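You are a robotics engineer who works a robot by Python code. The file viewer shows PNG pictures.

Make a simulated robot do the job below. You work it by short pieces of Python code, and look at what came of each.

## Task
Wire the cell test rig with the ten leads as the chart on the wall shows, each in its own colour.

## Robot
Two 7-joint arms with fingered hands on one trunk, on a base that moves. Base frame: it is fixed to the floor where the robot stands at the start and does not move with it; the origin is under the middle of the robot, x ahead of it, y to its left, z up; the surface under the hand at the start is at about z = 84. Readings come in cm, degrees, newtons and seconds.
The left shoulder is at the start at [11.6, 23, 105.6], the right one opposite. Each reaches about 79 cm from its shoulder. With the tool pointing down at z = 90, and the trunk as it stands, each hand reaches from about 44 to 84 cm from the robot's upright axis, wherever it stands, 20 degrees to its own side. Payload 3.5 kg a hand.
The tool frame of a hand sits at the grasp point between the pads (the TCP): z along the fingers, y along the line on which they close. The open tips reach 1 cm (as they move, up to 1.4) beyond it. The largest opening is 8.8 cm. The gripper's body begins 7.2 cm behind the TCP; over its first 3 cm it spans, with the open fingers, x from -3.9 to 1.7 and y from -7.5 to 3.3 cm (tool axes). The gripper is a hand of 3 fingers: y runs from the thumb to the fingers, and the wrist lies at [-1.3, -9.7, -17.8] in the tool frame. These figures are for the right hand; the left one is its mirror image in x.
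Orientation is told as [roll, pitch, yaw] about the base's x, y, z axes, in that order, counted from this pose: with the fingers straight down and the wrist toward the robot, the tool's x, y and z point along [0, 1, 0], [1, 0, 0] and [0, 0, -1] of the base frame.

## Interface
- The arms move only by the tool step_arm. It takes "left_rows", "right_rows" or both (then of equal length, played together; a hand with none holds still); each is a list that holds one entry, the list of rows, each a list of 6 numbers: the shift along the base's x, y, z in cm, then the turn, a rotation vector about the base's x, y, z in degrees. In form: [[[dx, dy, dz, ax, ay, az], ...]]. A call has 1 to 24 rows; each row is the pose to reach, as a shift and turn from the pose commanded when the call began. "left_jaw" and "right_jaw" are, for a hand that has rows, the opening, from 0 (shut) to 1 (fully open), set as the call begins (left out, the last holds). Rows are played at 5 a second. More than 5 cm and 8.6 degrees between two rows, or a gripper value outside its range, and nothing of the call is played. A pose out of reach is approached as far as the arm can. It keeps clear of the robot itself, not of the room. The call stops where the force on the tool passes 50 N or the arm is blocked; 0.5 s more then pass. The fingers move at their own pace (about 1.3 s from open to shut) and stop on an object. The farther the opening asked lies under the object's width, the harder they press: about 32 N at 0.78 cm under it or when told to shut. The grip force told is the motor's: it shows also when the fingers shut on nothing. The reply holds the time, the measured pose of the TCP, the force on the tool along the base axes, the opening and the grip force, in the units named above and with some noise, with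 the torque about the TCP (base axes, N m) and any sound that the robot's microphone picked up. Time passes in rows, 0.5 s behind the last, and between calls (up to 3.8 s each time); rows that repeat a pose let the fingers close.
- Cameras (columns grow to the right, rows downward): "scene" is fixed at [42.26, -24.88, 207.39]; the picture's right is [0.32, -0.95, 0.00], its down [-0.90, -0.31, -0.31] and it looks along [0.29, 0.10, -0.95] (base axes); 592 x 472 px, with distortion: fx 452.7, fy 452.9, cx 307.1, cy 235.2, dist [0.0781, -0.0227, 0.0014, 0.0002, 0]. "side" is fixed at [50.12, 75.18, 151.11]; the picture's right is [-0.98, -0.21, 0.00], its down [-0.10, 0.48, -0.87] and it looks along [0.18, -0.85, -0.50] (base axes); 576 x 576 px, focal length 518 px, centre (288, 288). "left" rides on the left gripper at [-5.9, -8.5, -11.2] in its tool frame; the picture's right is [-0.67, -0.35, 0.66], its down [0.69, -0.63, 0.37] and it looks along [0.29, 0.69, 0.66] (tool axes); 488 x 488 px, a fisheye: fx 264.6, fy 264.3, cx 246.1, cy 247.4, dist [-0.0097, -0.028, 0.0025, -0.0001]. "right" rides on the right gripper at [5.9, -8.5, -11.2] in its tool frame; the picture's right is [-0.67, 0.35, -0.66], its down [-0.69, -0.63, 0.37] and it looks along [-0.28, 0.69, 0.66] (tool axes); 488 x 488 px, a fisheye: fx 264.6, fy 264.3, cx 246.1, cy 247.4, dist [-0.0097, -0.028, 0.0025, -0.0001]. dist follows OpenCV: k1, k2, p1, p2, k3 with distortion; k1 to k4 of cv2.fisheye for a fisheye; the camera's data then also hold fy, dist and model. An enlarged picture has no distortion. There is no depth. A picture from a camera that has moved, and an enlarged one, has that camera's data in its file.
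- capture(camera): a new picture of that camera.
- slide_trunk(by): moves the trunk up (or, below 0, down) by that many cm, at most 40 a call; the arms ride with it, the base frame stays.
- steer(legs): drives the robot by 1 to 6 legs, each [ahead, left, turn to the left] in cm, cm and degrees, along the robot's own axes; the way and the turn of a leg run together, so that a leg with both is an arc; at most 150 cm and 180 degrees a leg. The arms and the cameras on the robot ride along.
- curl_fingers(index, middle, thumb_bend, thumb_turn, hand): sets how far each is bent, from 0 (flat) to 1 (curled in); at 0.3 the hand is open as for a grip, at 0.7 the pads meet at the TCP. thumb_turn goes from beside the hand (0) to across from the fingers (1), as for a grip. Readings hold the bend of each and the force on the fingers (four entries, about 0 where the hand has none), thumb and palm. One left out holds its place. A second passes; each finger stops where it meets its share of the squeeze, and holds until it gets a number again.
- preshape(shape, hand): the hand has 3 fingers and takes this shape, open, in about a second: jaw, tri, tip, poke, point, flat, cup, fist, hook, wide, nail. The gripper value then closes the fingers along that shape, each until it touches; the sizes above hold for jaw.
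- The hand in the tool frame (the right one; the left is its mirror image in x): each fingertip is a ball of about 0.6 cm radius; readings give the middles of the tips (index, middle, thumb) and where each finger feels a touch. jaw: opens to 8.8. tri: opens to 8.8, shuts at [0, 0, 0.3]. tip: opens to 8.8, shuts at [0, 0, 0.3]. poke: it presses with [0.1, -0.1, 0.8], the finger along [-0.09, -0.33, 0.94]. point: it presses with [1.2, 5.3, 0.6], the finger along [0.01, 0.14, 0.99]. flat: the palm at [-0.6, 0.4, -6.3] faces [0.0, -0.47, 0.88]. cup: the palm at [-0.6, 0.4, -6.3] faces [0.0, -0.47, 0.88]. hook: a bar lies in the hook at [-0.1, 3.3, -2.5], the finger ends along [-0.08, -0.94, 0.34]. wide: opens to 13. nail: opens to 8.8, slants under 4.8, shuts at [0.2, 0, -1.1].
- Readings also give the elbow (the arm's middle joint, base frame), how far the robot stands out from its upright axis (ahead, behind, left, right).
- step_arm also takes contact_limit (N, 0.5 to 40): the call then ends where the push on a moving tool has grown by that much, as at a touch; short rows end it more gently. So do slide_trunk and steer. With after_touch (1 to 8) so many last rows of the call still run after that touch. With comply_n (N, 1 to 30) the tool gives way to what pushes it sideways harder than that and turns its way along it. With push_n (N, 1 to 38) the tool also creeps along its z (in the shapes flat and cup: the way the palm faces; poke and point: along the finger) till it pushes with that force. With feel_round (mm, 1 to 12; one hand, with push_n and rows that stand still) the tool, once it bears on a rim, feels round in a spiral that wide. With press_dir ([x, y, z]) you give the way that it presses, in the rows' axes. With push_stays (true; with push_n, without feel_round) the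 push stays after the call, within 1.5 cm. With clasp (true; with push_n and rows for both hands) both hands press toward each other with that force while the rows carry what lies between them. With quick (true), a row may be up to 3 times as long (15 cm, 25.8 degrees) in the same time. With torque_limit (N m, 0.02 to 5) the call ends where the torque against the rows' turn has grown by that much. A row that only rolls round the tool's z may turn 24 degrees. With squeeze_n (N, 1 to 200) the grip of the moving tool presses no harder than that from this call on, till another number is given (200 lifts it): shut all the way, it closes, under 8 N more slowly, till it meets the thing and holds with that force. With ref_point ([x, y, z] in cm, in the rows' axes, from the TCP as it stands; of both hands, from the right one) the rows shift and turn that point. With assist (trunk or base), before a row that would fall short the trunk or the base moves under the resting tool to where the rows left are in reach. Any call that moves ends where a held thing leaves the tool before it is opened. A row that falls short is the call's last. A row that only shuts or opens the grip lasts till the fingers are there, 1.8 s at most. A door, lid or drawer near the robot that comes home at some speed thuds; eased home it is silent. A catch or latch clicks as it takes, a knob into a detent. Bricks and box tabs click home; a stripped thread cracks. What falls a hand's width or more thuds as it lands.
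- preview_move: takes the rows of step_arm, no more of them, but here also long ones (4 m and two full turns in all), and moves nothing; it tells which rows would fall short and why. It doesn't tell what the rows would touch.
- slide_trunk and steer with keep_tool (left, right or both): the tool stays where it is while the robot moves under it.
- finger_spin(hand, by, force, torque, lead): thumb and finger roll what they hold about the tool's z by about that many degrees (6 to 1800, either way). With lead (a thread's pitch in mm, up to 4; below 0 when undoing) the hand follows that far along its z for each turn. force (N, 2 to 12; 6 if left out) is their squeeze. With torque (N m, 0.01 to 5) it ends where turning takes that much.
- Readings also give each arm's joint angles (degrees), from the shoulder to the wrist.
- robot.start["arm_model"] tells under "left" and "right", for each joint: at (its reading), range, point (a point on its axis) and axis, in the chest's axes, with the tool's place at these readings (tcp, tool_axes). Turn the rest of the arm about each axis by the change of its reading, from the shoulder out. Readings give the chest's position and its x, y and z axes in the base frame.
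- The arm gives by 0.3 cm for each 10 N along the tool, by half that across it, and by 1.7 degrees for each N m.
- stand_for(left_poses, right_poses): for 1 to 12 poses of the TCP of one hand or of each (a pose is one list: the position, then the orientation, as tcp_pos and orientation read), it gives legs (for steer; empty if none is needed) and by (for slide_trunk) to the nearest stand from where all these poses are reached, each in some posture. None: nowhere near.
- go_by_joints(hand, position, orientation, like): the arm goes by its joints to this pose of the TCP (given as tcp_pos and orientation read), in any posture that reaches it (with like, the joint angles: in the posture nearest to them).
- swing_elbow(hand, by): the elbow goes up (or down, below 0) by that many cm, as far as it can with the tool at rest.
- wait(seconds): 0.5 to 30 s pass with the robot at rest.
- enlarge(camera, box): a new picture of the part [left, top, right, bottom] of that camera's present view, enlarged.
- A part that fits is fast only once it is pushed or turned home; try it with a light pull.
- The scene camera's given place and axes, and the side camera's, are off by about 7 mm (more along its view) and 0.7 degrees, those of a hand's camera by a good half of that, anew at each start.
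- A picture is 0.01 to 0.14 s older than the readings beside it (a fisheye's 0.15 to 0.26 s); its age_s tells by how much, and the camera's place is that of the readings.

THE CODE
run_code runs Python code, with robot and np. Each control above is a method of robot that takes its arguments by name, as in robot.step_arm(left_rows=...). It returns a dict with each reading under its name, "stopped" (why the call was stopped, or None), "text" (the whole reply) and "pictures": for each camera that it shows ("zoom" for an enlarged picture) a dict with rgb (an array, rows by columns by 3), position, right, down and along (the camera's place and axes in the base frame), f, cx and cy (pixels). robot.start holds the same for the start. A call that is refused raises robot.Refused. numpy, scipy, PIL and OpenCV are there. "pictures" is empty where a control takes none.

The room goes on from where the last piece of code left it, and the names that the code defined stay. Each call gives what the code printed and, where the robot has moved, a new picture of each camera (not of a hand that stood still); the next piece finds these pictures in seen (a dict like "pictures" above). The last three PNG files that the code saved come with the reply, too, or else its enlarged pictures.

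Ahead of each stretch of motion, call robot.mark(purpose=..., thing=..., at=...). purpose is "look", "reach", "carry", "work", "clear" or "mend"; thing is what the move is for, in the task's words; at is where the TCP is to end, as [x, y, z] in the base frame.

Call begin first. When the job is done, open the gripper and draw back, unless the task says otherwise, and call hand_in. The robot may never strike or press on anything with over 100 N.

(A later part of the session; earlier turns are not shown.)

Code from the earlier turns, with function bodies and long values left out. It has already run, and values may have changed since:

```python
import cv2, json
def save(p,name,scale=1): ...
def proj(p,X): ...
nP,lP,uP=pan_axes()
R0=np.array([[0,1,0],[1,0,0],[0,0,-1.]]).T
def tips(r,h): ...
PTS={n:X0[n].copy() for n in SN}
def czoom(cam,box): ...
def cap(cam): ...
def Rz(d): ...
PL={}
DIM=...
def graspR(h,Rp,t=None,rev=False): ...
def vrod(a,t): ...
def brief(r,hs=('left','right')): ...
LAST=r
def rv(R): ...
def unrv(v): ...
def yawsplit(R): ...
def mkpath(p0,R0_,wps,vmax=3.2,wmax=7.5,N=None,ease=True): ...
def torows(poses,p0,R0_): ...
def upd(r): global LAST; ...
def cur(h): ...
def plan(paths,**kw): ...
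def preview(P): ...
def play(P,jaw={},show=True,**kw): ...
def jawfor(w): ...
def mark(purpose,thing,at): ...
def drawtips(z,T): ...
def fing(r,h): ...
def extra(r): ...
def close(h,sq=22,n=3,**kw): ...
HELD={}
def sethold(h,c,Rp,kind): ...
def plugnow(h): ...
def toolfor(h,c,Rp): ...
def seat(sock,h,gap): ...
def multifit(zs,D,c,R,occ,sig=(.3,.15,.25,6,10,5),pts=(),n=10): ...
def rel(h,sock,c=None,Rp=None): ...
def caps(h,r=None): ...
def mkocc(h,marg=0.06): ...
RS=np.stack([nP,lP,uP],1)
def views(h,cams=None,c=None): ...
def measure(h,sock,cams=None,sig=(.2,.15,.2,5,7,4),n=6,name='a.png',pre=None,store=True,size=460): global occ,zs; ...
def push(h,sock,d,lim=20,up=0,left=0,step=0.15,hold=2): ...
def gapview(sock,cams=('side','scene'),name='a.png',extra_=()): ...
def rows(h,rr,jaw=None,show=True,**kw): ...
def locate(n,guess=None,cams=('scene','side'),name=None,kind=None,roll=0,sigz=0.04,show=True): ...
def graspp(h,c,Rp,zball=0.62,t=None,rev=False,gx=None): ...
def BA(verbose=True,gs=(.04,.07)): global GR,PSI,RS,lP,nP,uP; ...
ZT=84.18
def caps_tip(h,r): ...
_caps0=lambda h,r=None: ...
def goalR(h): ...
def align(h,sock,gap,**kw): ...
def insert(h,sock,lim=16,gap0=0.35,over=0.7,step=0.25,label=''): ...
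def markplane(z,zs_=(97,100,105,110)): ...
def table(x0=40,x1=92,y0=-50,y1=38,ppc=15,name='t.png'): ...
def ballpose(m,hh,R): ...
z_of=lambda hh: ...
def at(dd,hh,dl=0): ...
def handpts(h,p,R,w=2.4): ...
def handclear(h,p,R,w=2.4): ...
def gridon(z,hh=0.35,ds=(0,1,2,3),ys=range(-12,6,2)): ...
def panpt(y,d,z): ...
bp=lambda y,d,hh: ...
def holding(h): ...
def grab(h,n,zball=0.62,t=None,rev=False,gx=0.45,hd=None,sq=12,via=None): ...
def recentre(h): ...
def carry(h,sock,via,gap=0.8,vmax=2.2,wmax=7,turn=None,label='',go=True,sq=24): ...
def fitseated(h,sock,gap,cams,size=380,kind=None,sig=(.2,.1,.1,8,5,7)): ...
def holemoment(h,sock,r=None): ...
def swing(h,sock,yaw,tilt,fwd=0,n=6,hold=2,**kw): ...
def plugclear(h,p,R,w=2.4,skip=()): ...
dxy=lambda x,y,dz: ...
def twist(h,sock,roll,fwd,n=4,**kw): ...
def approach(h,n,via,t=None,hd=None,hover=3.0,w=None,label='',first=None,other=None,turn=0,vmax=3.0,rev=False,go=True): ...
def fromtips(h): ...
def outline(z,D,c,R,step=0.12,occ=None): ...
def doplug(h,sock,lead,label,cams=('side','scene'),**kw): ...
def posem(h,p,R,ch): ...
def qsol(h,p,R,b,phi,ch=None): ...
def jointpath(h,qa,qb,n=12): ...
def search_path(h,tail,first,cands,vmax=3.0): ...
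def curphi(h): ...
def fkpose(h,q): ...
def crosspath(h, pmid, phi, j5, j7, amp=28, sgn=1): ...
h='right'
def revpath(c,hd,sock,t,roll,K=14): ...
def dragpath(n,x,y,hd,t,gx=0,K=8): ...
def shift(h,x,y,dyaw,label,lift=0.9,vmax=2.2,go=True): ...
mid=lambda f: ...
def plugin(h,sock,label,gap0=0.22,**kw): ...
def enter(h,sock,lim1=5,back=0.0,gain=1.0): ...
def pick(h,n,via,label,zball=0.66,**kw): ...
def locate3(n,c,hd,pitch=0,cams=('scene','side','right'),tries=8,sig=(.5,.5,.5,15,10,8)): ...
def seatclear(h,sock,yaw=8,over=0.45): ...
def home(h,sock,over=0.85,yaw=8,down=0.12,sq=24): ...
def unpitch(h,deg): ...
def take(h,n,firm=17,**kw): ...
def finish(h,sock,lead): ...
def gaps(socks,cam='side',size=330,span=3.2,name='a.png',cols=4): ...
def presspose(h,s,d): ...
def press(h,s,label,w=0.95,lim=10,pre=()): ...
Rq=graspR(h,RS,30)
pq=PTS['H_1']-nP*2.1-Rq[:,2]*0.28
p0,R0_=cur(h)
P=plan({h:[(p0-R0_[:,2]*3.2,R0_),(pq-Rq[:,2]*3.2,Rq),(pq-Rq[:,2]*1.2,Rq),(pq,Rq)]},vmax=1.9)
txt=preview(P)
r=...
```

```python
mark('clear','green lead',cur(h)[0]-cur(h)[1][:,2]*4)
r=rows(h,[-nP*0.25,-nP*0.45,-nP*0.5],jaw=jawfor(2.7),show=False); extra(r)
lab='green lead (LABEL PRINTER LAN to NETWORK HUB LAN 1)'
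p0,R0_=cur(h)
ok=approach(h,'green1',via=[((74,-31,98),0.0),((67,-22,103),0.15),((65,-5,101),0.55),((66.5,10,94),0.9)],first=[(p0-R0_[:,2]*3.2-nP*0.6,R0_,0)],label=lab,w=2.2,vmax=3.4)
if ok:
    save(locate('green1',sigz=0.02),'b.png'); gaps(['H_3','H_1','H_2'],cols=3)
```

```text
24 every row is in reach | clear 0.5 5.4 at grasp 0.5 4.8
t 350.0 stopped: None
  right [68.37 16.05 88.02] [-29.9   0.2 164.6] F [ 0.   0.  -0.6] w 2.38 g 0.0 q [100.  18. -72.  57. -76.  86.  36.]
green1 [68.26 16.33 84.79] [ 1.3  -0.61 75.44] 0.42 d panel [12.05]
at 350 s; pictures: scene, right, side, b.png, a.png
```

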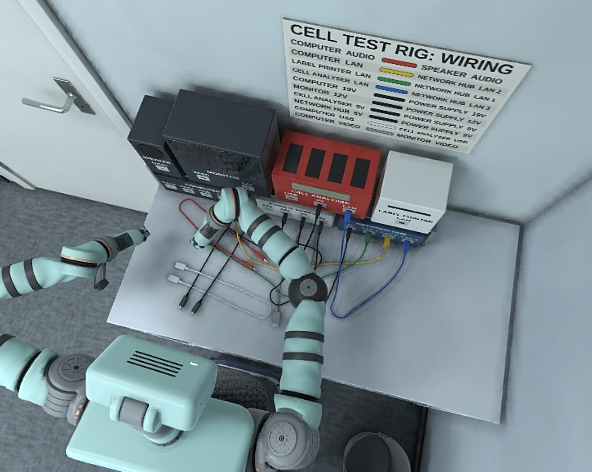

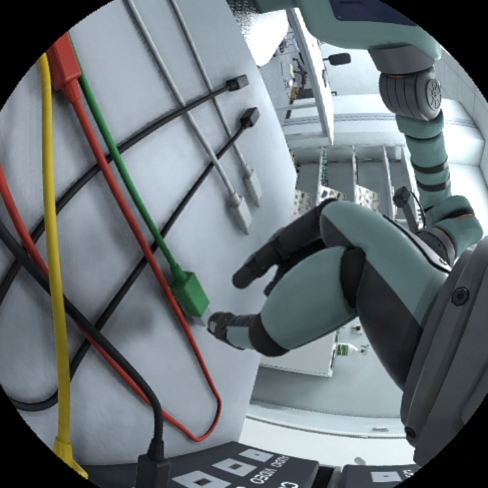

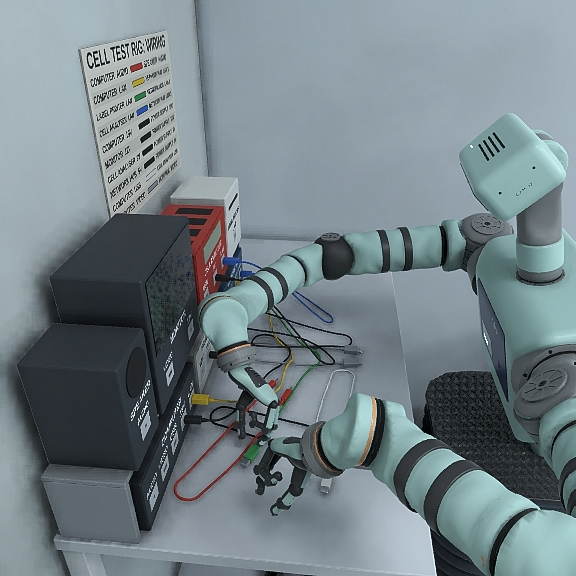

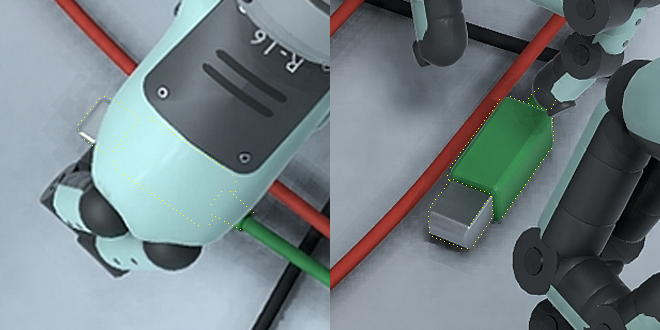

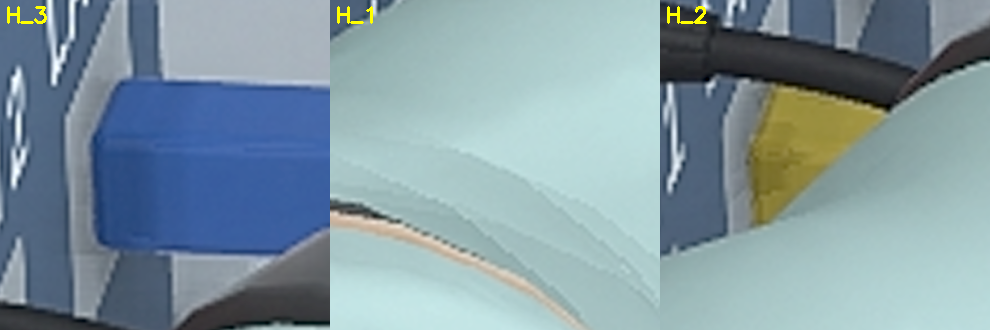

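```python
c=np.array([68.23,16.35,84.8]); hd=74.8; a_=Rz(hd)[:,0]; l_=Rz(hd)[:,1]
g=lambda s,zb: graspp(h,c+l_*s,Rz(hd),zb,gx=0.45)
P=plan({h:[(g(0.1,2.2)[0],g(0,0)[1]),g(0.1,1.12)]},vmax=0.9); P[h]+=[P[h][-1]]
r=play(P,contact_limit=4); fing(r,h); print((tips(r,h)[[0,2]]-c)@Rz(hd))
if not r['stopped']:
    dz=np.clip(ZT+1.1-tips(r,h)[2,2],-0.15,0.15)
    r=rows(h,[l_*0.4*(i+1)+[0,0,dz] for i in range(4)]+[l_*1.6+[0,0,dz]]+[l_*1.3+[0,0,dz]]*2,contact_limit=5); fing(r,h); print((tips(r,h)[[0,2]]-c)@Rz(hd))
    save(locate('green1',guess=(*(c+l_*1.1)[:2],hd+3),cams=('scene','side','right'),sigz=0.02),'b.png')
```

```text
t 351.6 stopped: None
  right [67.88 15.63 85.66] [-30.2  -0.1 165. ] F [-0.2 -0.2  0.5] w 2.38 g 0.0 q [ 97.  18. -73.  58. -76.  84.  35.]
  tips [[0.06, 1.62, 0.31], [-0.83, -0.35, -4.06], [-0.03, -1.69, 0.24]] ff [0.1, 0.0, 0.1, 0.0, 0.0, 0.1] M [-0.01, 0.0, -0.02] | base z [85.36 89.59 85.46]
[[-0.69  1.77  0.56]
 [-0.63 -1.54  0.66]]
t 353.1 stopped: None
  right [66.51 16.07 85.45] [-30.2  -0.1 165. ] F [ 0.  -0.5  0.2] w 2.38 g 0.1 q [ 96.  19. -72.  61. -76.  82.  39.]
  F in panel axes [-0.05 -0.5   0.2 ]
  tips [[0.06, 1.62, 0.31], [-0.83, -0.35, -4.06], [-0.03, -1.69, 0.24]] ff [0.0, 0.0, 0.0, 0.0, 0.1, 0.0] M [-0.02, 0.03, 0.01] | base z [85.15 89.38 85.25]
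[[-0.62  3.21  0.35]
 [-0.57 -0.1   0.45]]
green1 [66.76 16.6  84.79] [-1.39 -0.78 88.14] 0.27 d panel [13.51]
at 353 s; pictures: scene, right, side, b.png
```

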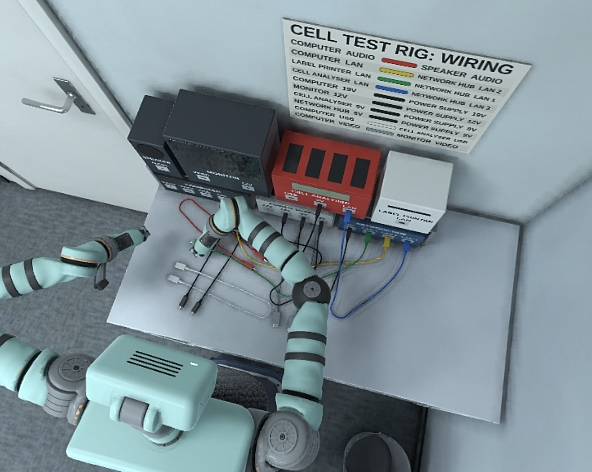

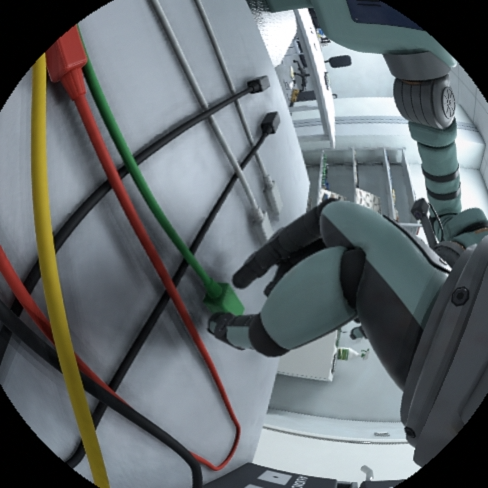

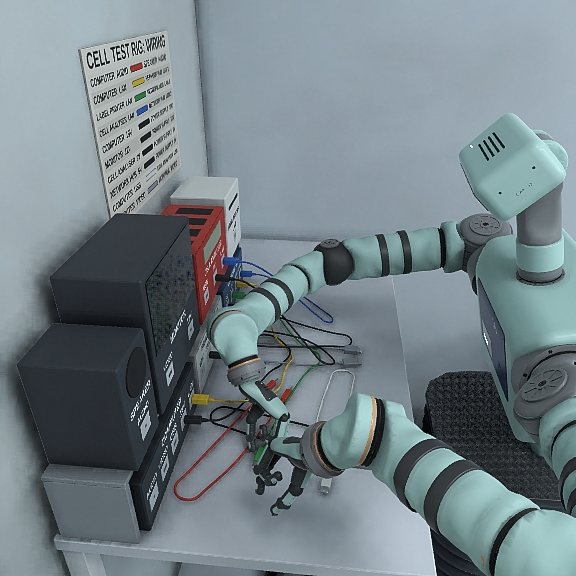

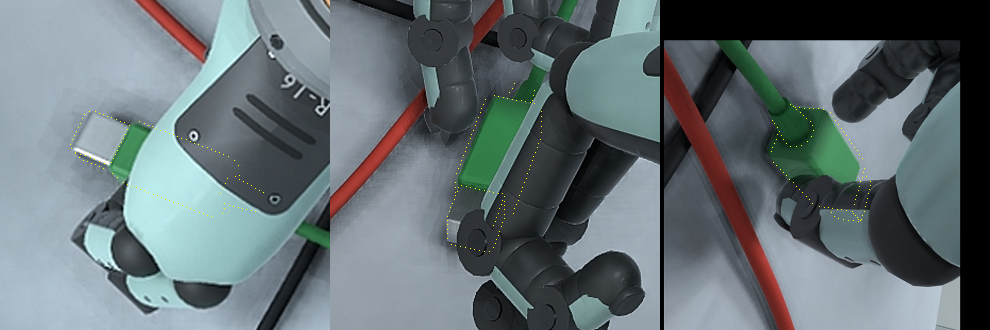

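```python
PL['green1']=(np.array([66.83,16.6,84.8]),Rz(85))
pg,Rg=graspp(h,*PL['green1'],0.66,gx=0.45); print(handclear(h,pg,Rg).min())
if take(h,'green1',zball=0.66,firm=18):
    measure(h,'LP',cams=[h,'side','scene'],size=420,sig=(.3,.15,.2,4,8,5),n=6); fromtips(h)
    carry(h,'LP',via=[((67.5,12,94),0.2),((69.5,-2,104.5),0.7),((71.5,-18,106.5),1.1),((75,-31,104),1.05)],label=lab,sq=18,go=False)
```

```text
-0.0
t 354.4 stopped: None
  right [66.6  16.03 85.09] [-30.4  -0.1 175. ] F [-0.6 -0.3  1. ] w 2.38 g 0.1 q [ 99.  14. -75.  49. -76.  94.  20.]
  tips [[0.06, 1.62, 0.31], [-0.83, -0.35, -4.06], [-0.03, -1.69, 0.24]] ff [0.0, 0.0, 0.0, 0.0, 0.0, 0.0] M [0.0, 0.03, 0.0] | base z [84.8  89.01 84.9 ]
  off by [ 0.18 -0.02 -0.01]
  corrected, off by [-0.07 -0.01  0.11] None
t 356.4 stopped: None
  right [66.86 16.01 84.97] [-29.8   0.2 175.1] F [ 0.1 -0.5 -0.4] w 1.37 g 8.7 q [100.  13. -76.  48. -76.  95.  20.]
  tips [[0.08, 1.09, 0.31], [-0.86, -0.32, -4.06], [0.03, -1.21, 0.2]] ff [5.1, 0.0, 0.0, 0.0, 5.1, 0.1] M [0.0, -0.02, 0.03] | base z [84.66 88.92 84.79]
  holding: True span 2.3 skew x,z [0.05 0.11]
  holding: True span 2.16 skew x,z [0.06 0.16]
   fits [(np.float64(0.56), [-0.08, 0.14, -0.08, -2.53, -0.64, -0.72]), (np.float64(0.56), [-0.08, 0.14, -0.08, -2.24, -0.42, -0.53]), (np.float64(0.55), [-0.08, 0.14, -0.08, -2.34, -0.55, -0.56])]
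  tip to LP (in,left,up) [-12.8   55.08 -14.95] plug roll/pitch(down+)/yaw [-5.79 -0.7  78.16]
34 every row is in reach hand clear -0.0
every row is in reach
right fingertips at the last pose, as now bent (base frame): [[81.2, -33.6, 100.7], [79.7, -35.6, 105.3], [81.5, -35.8, 100.7]]
at 357 s; pictures: scene, right, side, a.png
```

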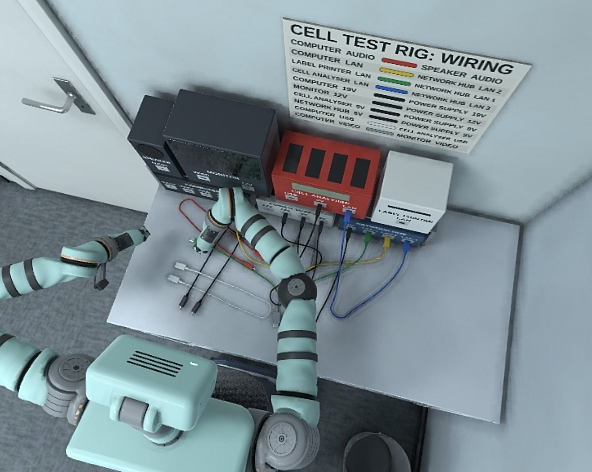

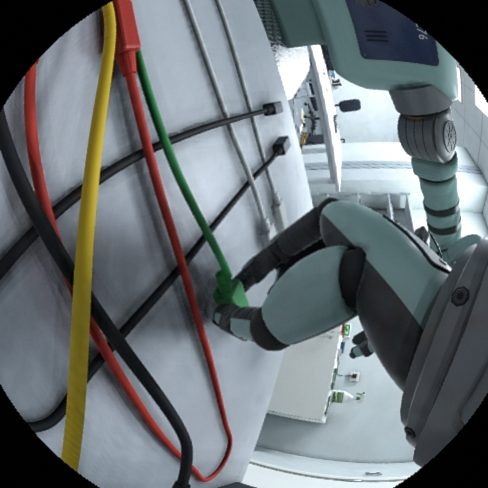

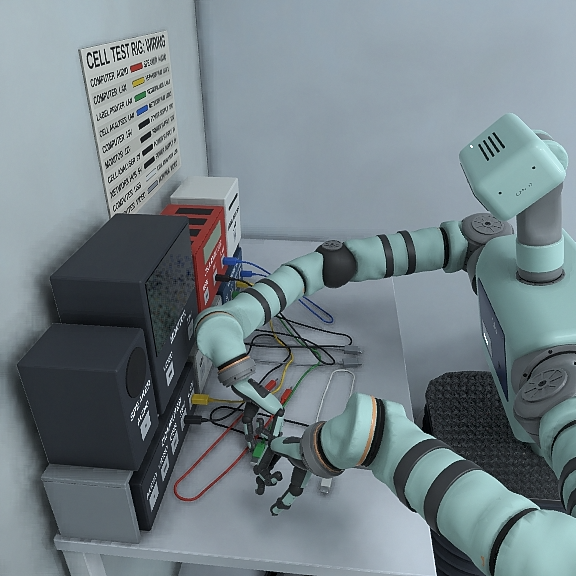

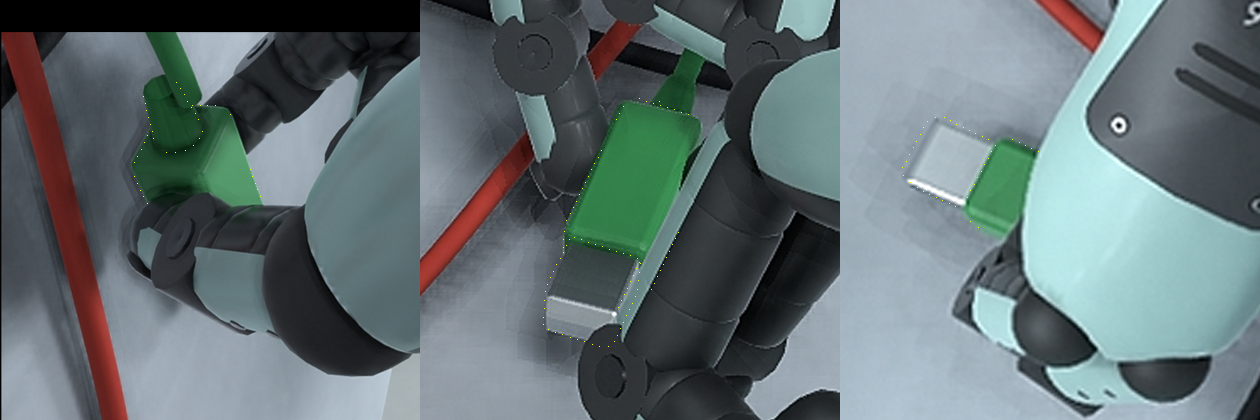

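```python
def play(P,jaw={},show=True,check=None,**kw):
    n=len(next(iter(P.values()))); k=int(np.ceil(n/24)); cuts=np.linspace(0,n,k+1).round().astype(int); base={h:cur(h) for h in P}
    for a,b in zip(cuts,cuts[1:]):
        args={h+'_rows':[torows(P[h][a:b],*base[h])] for h in P}
        if a==0: args.update({h+'_jaw':float(v) for h,v in jaw.items()})
        r=upd(robot.step_arm(**args,**kw)); base={h:P[h][b-1] for h in P}
        if r['stopped']: break
        if check and b<n and not check(): r['stopped']='check failed'; break
    if show: brief(r,list(P))
    return r
def carry(h,sock,via,gap=0.8,vmax=2.2,wmax=7,turn=None,label='',go=True,sq=17,other=None):
    Rg=RS if HELD[h]['R']@np.array([0,0,1.])@np.array([0,0,-1.])>0 else RS@np.diag([1,-1,-1.])
    pp,Rpp=toolfor(h,seat(sock,h,gap),Rg); p0,R0_=cur(h)
    y0,t0_=yawsplit(R0_); y1,t1=yawsplit(Rpp); dy=(y1-y0+180)%360-180
    if turn is not None and np.sign(dy)!=turn: dy+=360*turn
    wps=[]; fp=0
    for p,f in via:
        wps.append((np.array(p,float),Rz(y0+dy*f)@unrv(t0_+(t1-t0_)*min(max(f,0),1))@R0,dy*(f-fp))); fp=f
    wps.append((pp,Rpp,dy*(1-fp))); paths={h:wps}; paths.update(other or {})
    P=plan(paths,vmax=vmax,wmax=wmax); P={k:v+[v[-1]]*2 for k,v in P.items()}; txt=preview(P); print(len(P[h]),txt.split('\n')[0],'hand clear',min(handclear(h,p,R,1.0).min() for p,R in P[h][1:]),'plugs',min(plugclear(h,p,R,1.0).min() for p,R in P[h][1:]))
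    if not go or not txt.startswith('every row'): print(txt); return False
    mark('carry',label,toolfor(h,seat(sock,h,-DIM[HELD[h]['kind']]['L']),Rg)[0])
    def chk():
        T=np.array(LAST[h+'_fingertips']); print('  midway F',LAST[h+'_wrist_force']); return holding(h) and abs(T[0,0]-T[2,0])<0.55 and np.linalg.norm(LAST[h+'_wrist_force'])<3
    r=play(P,jaw={h:0.0},squeeze_n=sq,check=chk); fing(r,h); extra(r); return holding(h) and not r['stopped']
if carry(h,'LP',via=[((65.5,12,94),0.2),((69,-2,104.5),0.7),((71.5,-18,106.5),1.1),((75,-31,104),1.05)],label=lab,sq=18):
    fromtips(h); measure(h,'LP',cams=[h,'side','scene'],size=420,sig=(.3,.15,.2,4,8,5),n=8); print(seatclear(h,'LP'))
```

```text
34 every row is in reach hand clear 1.1 plugs 7.4
  midway F [-0.7, -0.1, -0.1]
  holding: True span 2.2 skew x,z [-0.42  0.04]
t 365.0 stopped: None
  right [ 81.04 -34.87 100.93] [-29.1  -4.8  96.4] F [-0.9  0.4 -0.2] w 1.18 g 8.2 q [ 82.  88. -58.  75. -65.  80.  60.]
  tips [[0.06, 1.09, 0.26], [-0.72, -0.17, -5.01], [-0.03, -1.1, 0.22]] ff [7.7, 0.0, 0.1, 0.0, 7.6, 0.0] M [0.01, -0.02, -0.02] | base z [100.77 105.63 100.66]
  holding: True span 2.19 skew x,z [0.09 0.04]
   fits [(np.float64(0.75), [0.24, 0.17, 0.19, -0.92, -6.91, -0.44]), (np.float64(0.74), [0.24, 0.17, 0.19, -1.13, -6.7, -0.42]), (np.float64(0.74), [0.24, 0.17, 0.18, -1.1, -6.78, -0.46])]
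  tip to LP (in,left,up) [-0.9   0.07  0.56] plug roll/pitch(down+)/yaw [ 1.03 -6.82  0.89]
[2.5 0.7 2.7 9.3]
at 365 s; pictures: scene, right, side, a.png
```

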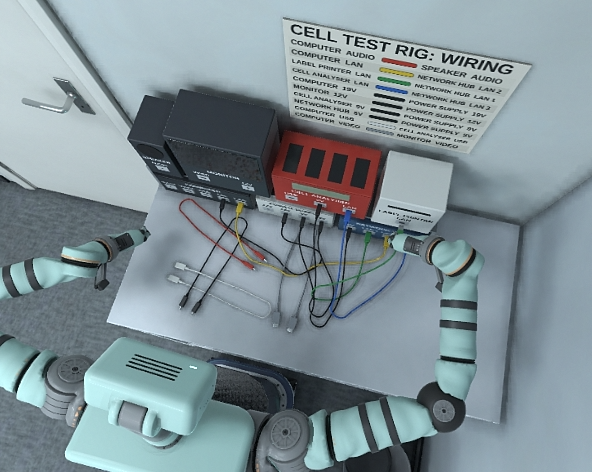

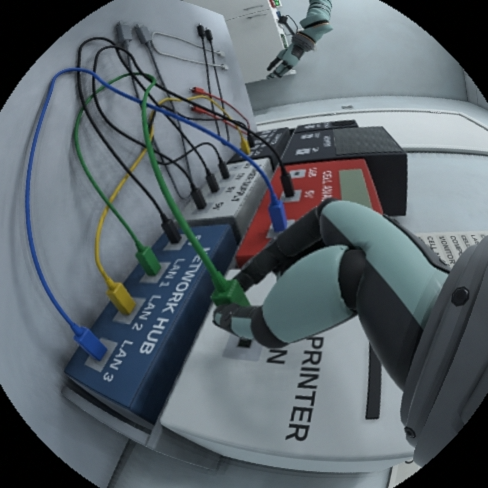

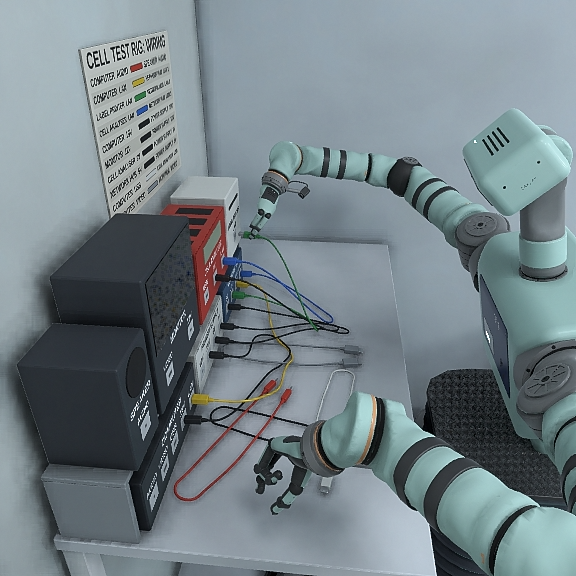

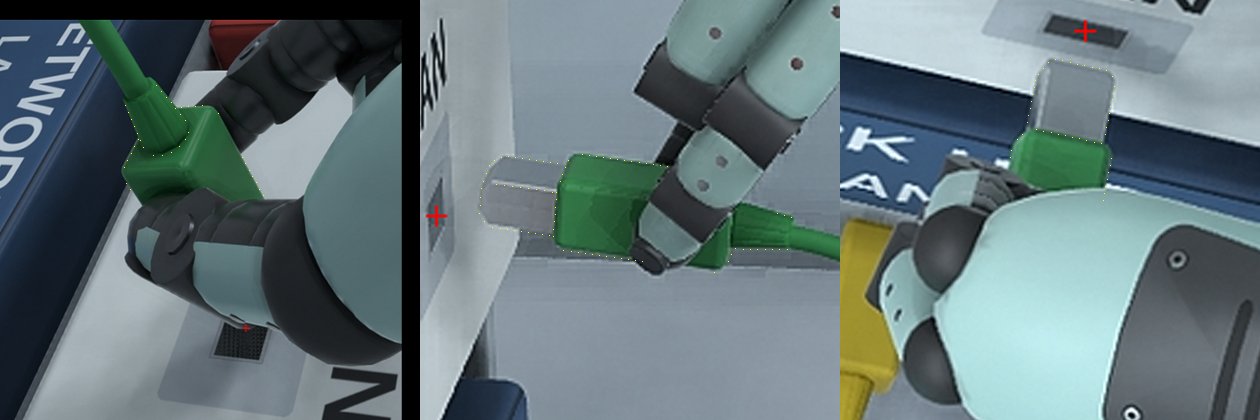

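```python
def align(h,sock,label,gap=0.6,sq=18,keep=0.0):
    L=DIM[HELD[h]['kind']]['L']; Rg=goalR(h)@unrv(np.array([0,-keep,0.])); mark('work',label,toolfor(h,seat(sock,h,-L),Rg)[0])
    p1,R1=toolfor(h,PTS[sock]-nP*gap-Rg[:,0]*(L+1.5),Rg); ps=mkpath(*cur(h),[(p1,R1)],vmax=0.5,wmax=3,ease=False)+[(p1,R1)]*2
    r=play({h:ps},jaw={h:0.0},squeeze_n=sq,contact_limit=4); fing(r,h); return r
align(h,'LP','green lead into LABEL PRINTER LAN',gap=0.5,sq=20,keep=1.5)
fromtips(h); measure(h,'LP',cams=[h,'side','scene'],size=420,sig=(.2,.15,.2,4,5,4),n=8); print(seatclear(h,'LP'))
```

```text
t 366.6 stopped: None
  right [ 81.63 -34.75 100.77] [-23.9  -3.7  95. ] F [ 0.3  0.2 -0.1] w 1.22 g 8.7 q [ 86.  85. -61.  70. -70.  86.  62.]
  tips [[0.06, 1.09, 0.26], [-0.72, -0.17, -5.01], [-0.03, -1.1, 0.22]] ff [8.0, 0.0, 0.0, 0.0, 7.8, 0.0] M [0.0, -0.05, -0.03] | base z [100.58 105.62 100.51]
   fits [(np.float64(0.64), [-0.19, 0.08, -0.14, 2.13, -0.87, -0.83]), (np.float64(0.64), [-0.18, 0.08, -0.14, 2.1, -0.88, -0.81]), (np.float64(0.64), [-0.19, 0.08, -0.14, 2.15, -0.89, -0.85])]
  tip to LP (in,left,up) [-0.47 -0.02 -0.03] plug roll/pitch(down+)/yaw [ 3.4  -2.47 -0.21]
[2.3 0.4 2.6 8.9]
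at 367 s; pictures: scene, right, side, a.png
```

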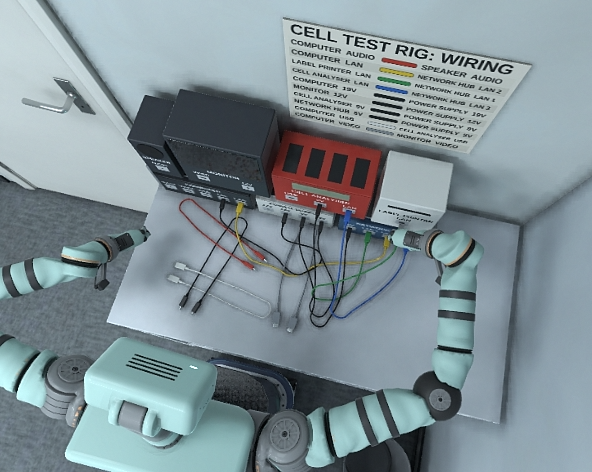

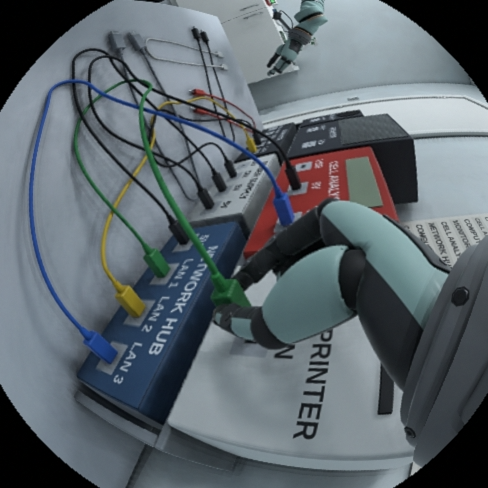

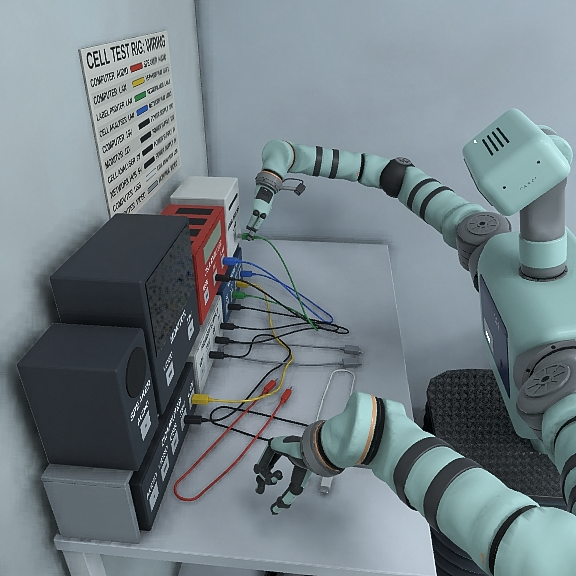

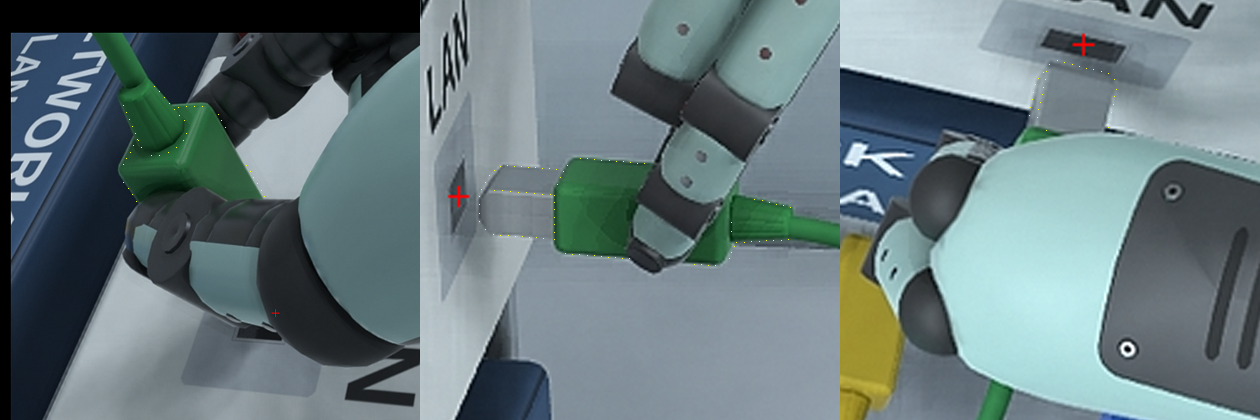

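```python
r=twist(h,'LP',-2.0,0.15,n=2,show=False,contact_limit=4)
if enter(h,'LP',gain=0.6):
    r=rows(h,[[0,0,0]]*2,jaw=0.01,squeeze_n=24); fing(r,h)
save(gapview('LP',(h,'side','scene')),'a.png')
```

```text
tip to LP (in,left,up) [-0.25  0.09 -0.13] plug roll/pitch(down+)/yaw [ 1.61 -2.15 -0.13]
  tip to LP (in,left,up) [-0.25  0.09 -0.13] plug roll/pitch(down+)/yaw [ 1.61 -2.15 -0.13]
  tip to LP (in,left,up) [ 0.8   0.07 -0.04] plug roll/pitch(down+)/yaw [ 1.61 -2.15 -0.13]
  entry F [-1.92  0.9   0.3 ] stopped in row 7 (right hand): the force on the tool changed by as much as was asked; the commanded pose now lies on the row's line, as far along as the tool got
t 370.9 stopped: None
  right [ 82.86 -34.53 100.79] [-23.6  -1.9  95. ] F [-1.7  1.8 -1. ] w 1.21 g 15.7 q [ 88.  82. -62.  67. -73.  88.  61.]
  F in panel axes [-1.51  1.96 -1.  ]
  tips [[0.03, 1.08, 0.33], [-0.72, -0.17, -5.01], [0.13, -1.09, 0.18]] ff [12.6, 0.0, 0.1, 0.0, 12.2, 0.1] M [-0.02, -0.01, 0.0] | base z [100.51 105.66 100.54]
at 373 s; pictures: scene, right, side, a.png
```

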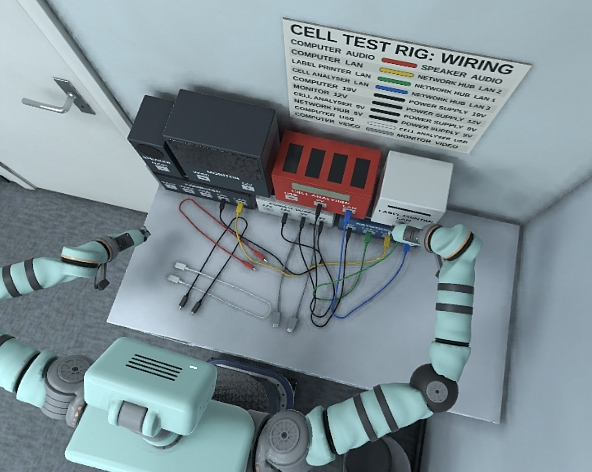

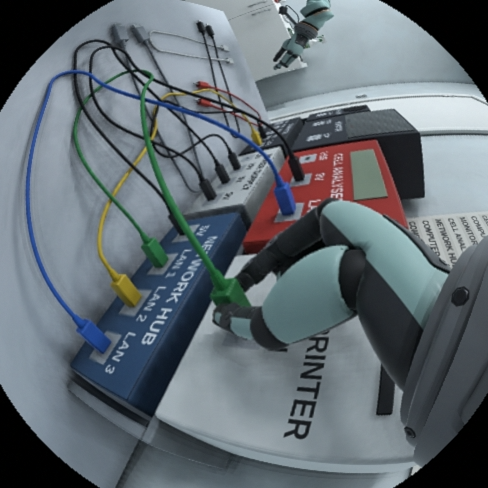

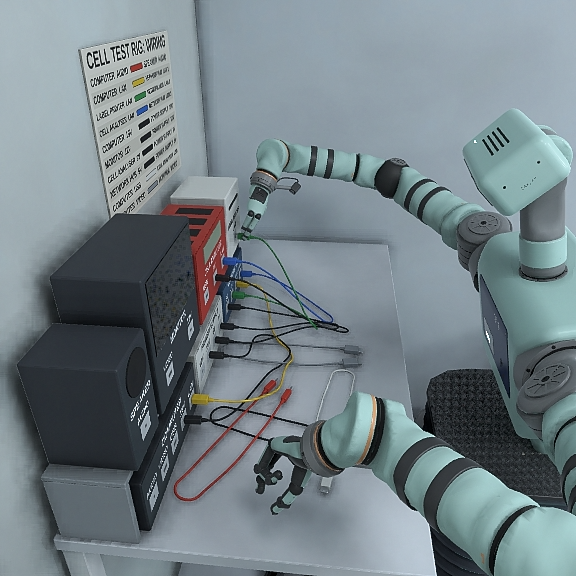

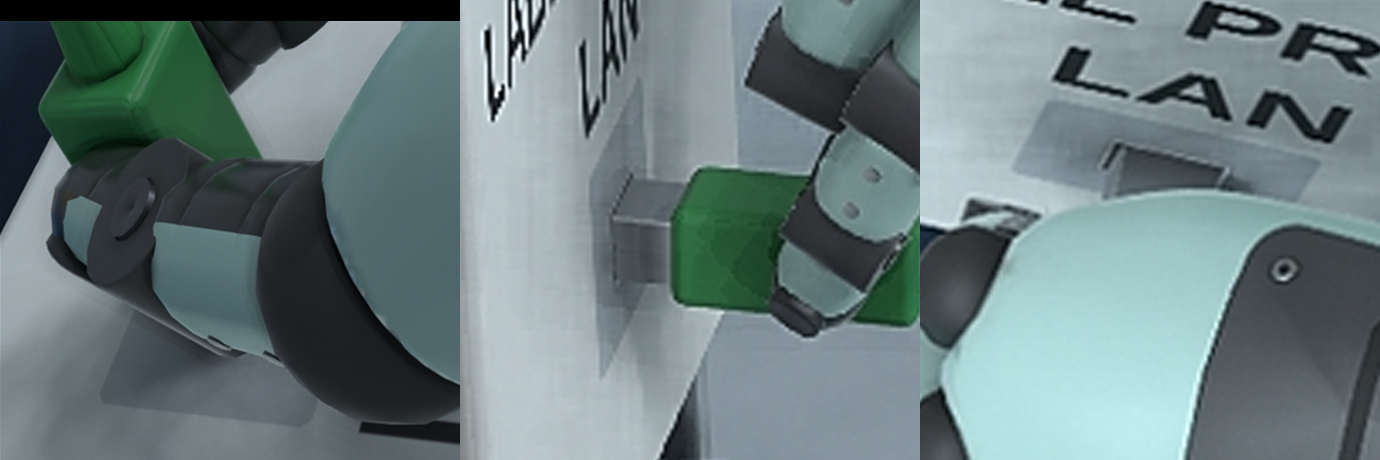

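```python
ok=home(h,'LP',over=0.95,yaw=7,down=-0.03); print('SNAP' if ok else 'no snap')
save(gapview('LP',(h,'side','scene')),'a.png')
if ok:
    finish(h,'LP','green'); im=table(x0=42,x1=90,y0=-30,y1=36,ppc=18); gaps(['LP','A_LAN','H_1','A_9'],name='c.png')
```

```text
tip to LP (in,left,up) [ 0.78  0.07 -0.03] plug roll/pitch(down+)/yaw [ 1.61 -2.15 -0.13]
t 375.5 stopped: None
  right [ 84.   -34.67 100.92] [-23.5  -1.8 101.8] F [-14.    0.6  -0.5] w 1.12 g 23.6 q [ 92.  76. -65.  55. -76.  99.  47.]
  > heard: snap
  F in panel axes [-13.87   1.99  -0.5 ]
  tips [[0.12, 1.12, 0.31], [-0.72, -0.17, -5.01], [0.35, -1.0, 0.26]] ff [25.1, 0.1, 0.0, 0.1, 23.3, 0.1] M [0.0, 0.07, 0.01] | base z [100.62 105.79 100.51]
  tip to LP (in,left,up) [1.86 0.22 0.1 ] plug roll/pitch(down+)/yaw [ 1.51 -2.05  6.68]
  moment at hole [ 0.28  2.43 -5.53]
SNAP
  pull [ 1.63 -0.77 -0.2 ] moved [-0.38 -0.14 -0.08]
t 378.3 stopped: None
  right [ 83.57 -34.71 100.75] [-23.6  -1.7 102.2] F [ 0.1  0.  -0.3] w 2.95 g 0.1 q [ 92.  78. -65.  58. -75.  98.  48.]
at 378 s; pictures: scene, right, side, a.png, t.png, c.png
```

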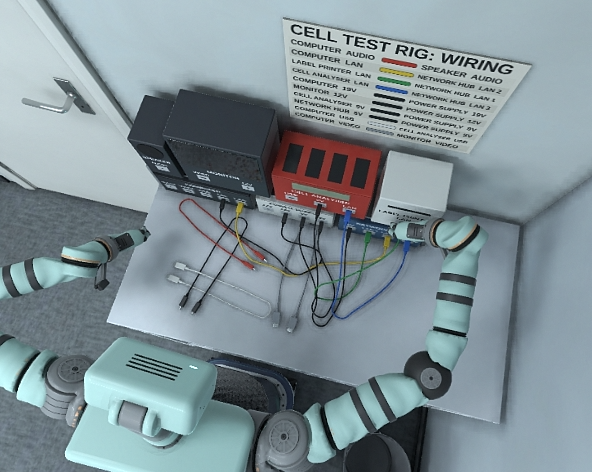

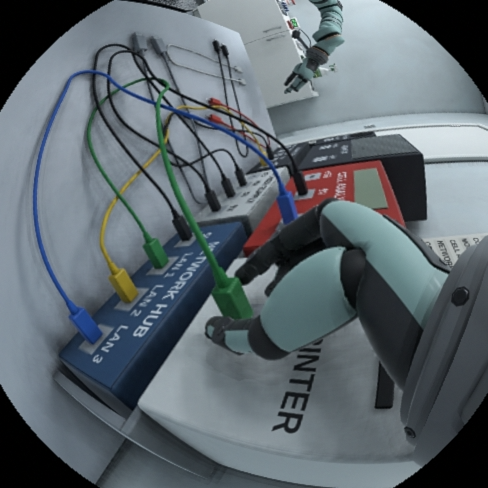

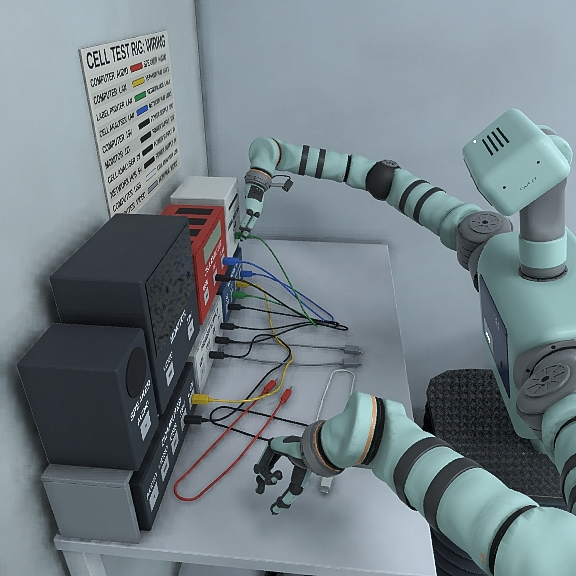

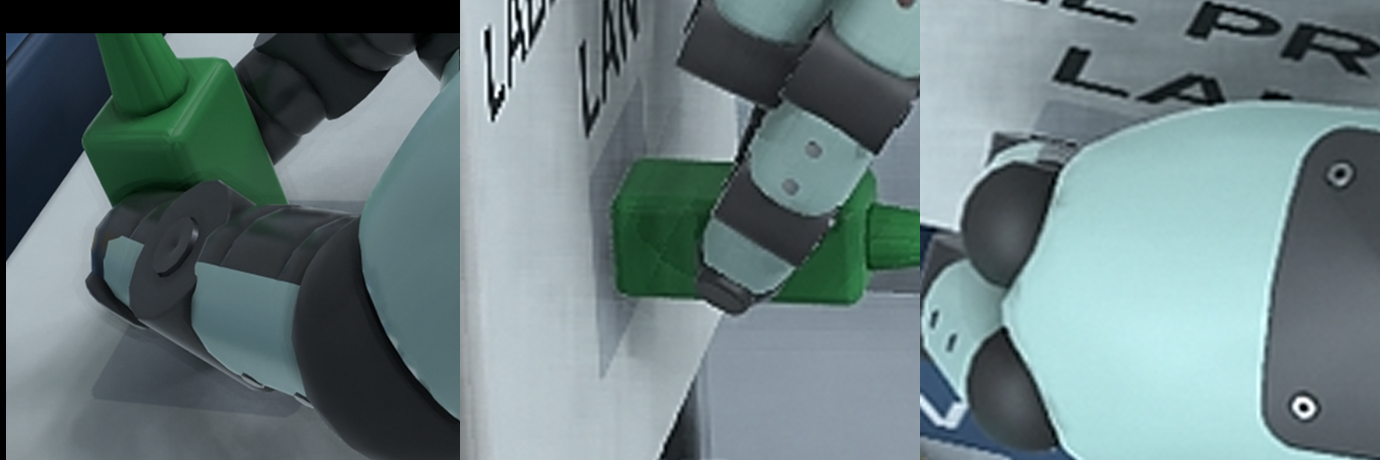

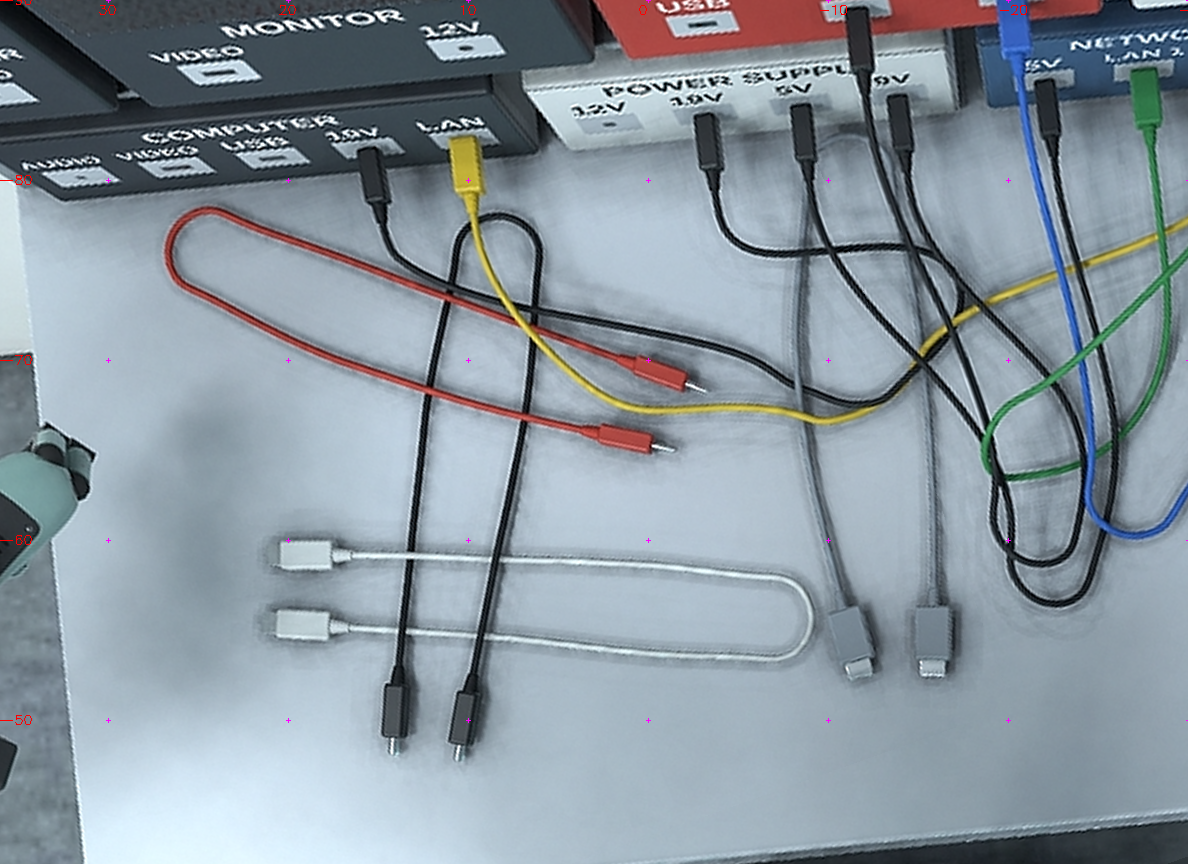

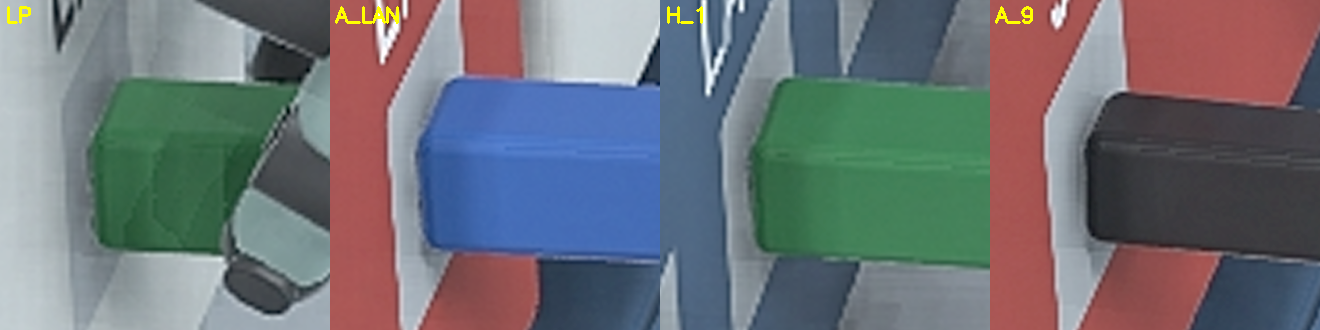

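```python
def crop(cam,X,span=10,size=520,g=0.7):
    b=cap(cam); X=np.array(X,float); u,v=proj(b,X)[0]; ppc=b['f']/np.linalg.norm(X-b['position']); hw=max(span*ppc/2,20)
    z=czoom(cam,[max(u-hw,0),max(v-hw,0),min(u+hw,b['rgb'].shape[1]-1),min(v+hw,b['rgb'].shape[0]-1)])
    return (255*(cv2.resize(z['rgb'],(size,size),interpolation=cv2.INTER_CUBIC)/255.)**g).astype(np.uint8)
save(np.vstack([np.hstack([crop('scene',[72,-12,84.6],16,640),crop('side',[72,-12,84.6],16,640)])]),'a.png')
save(np.vstack([np.hstack([crop('scene',[72,8,84.6],16,640),crop('side',[72,8,84.6],16,640)])]),'b.png')
save(np.vstack([np.hstack([crop('scene',[57,11,84.6],12,500),crop('left',[60,11,84.6],16,500)])]),'c.png')
```

```text
at 378 s; pictures: a.png, b.png, c.png
```

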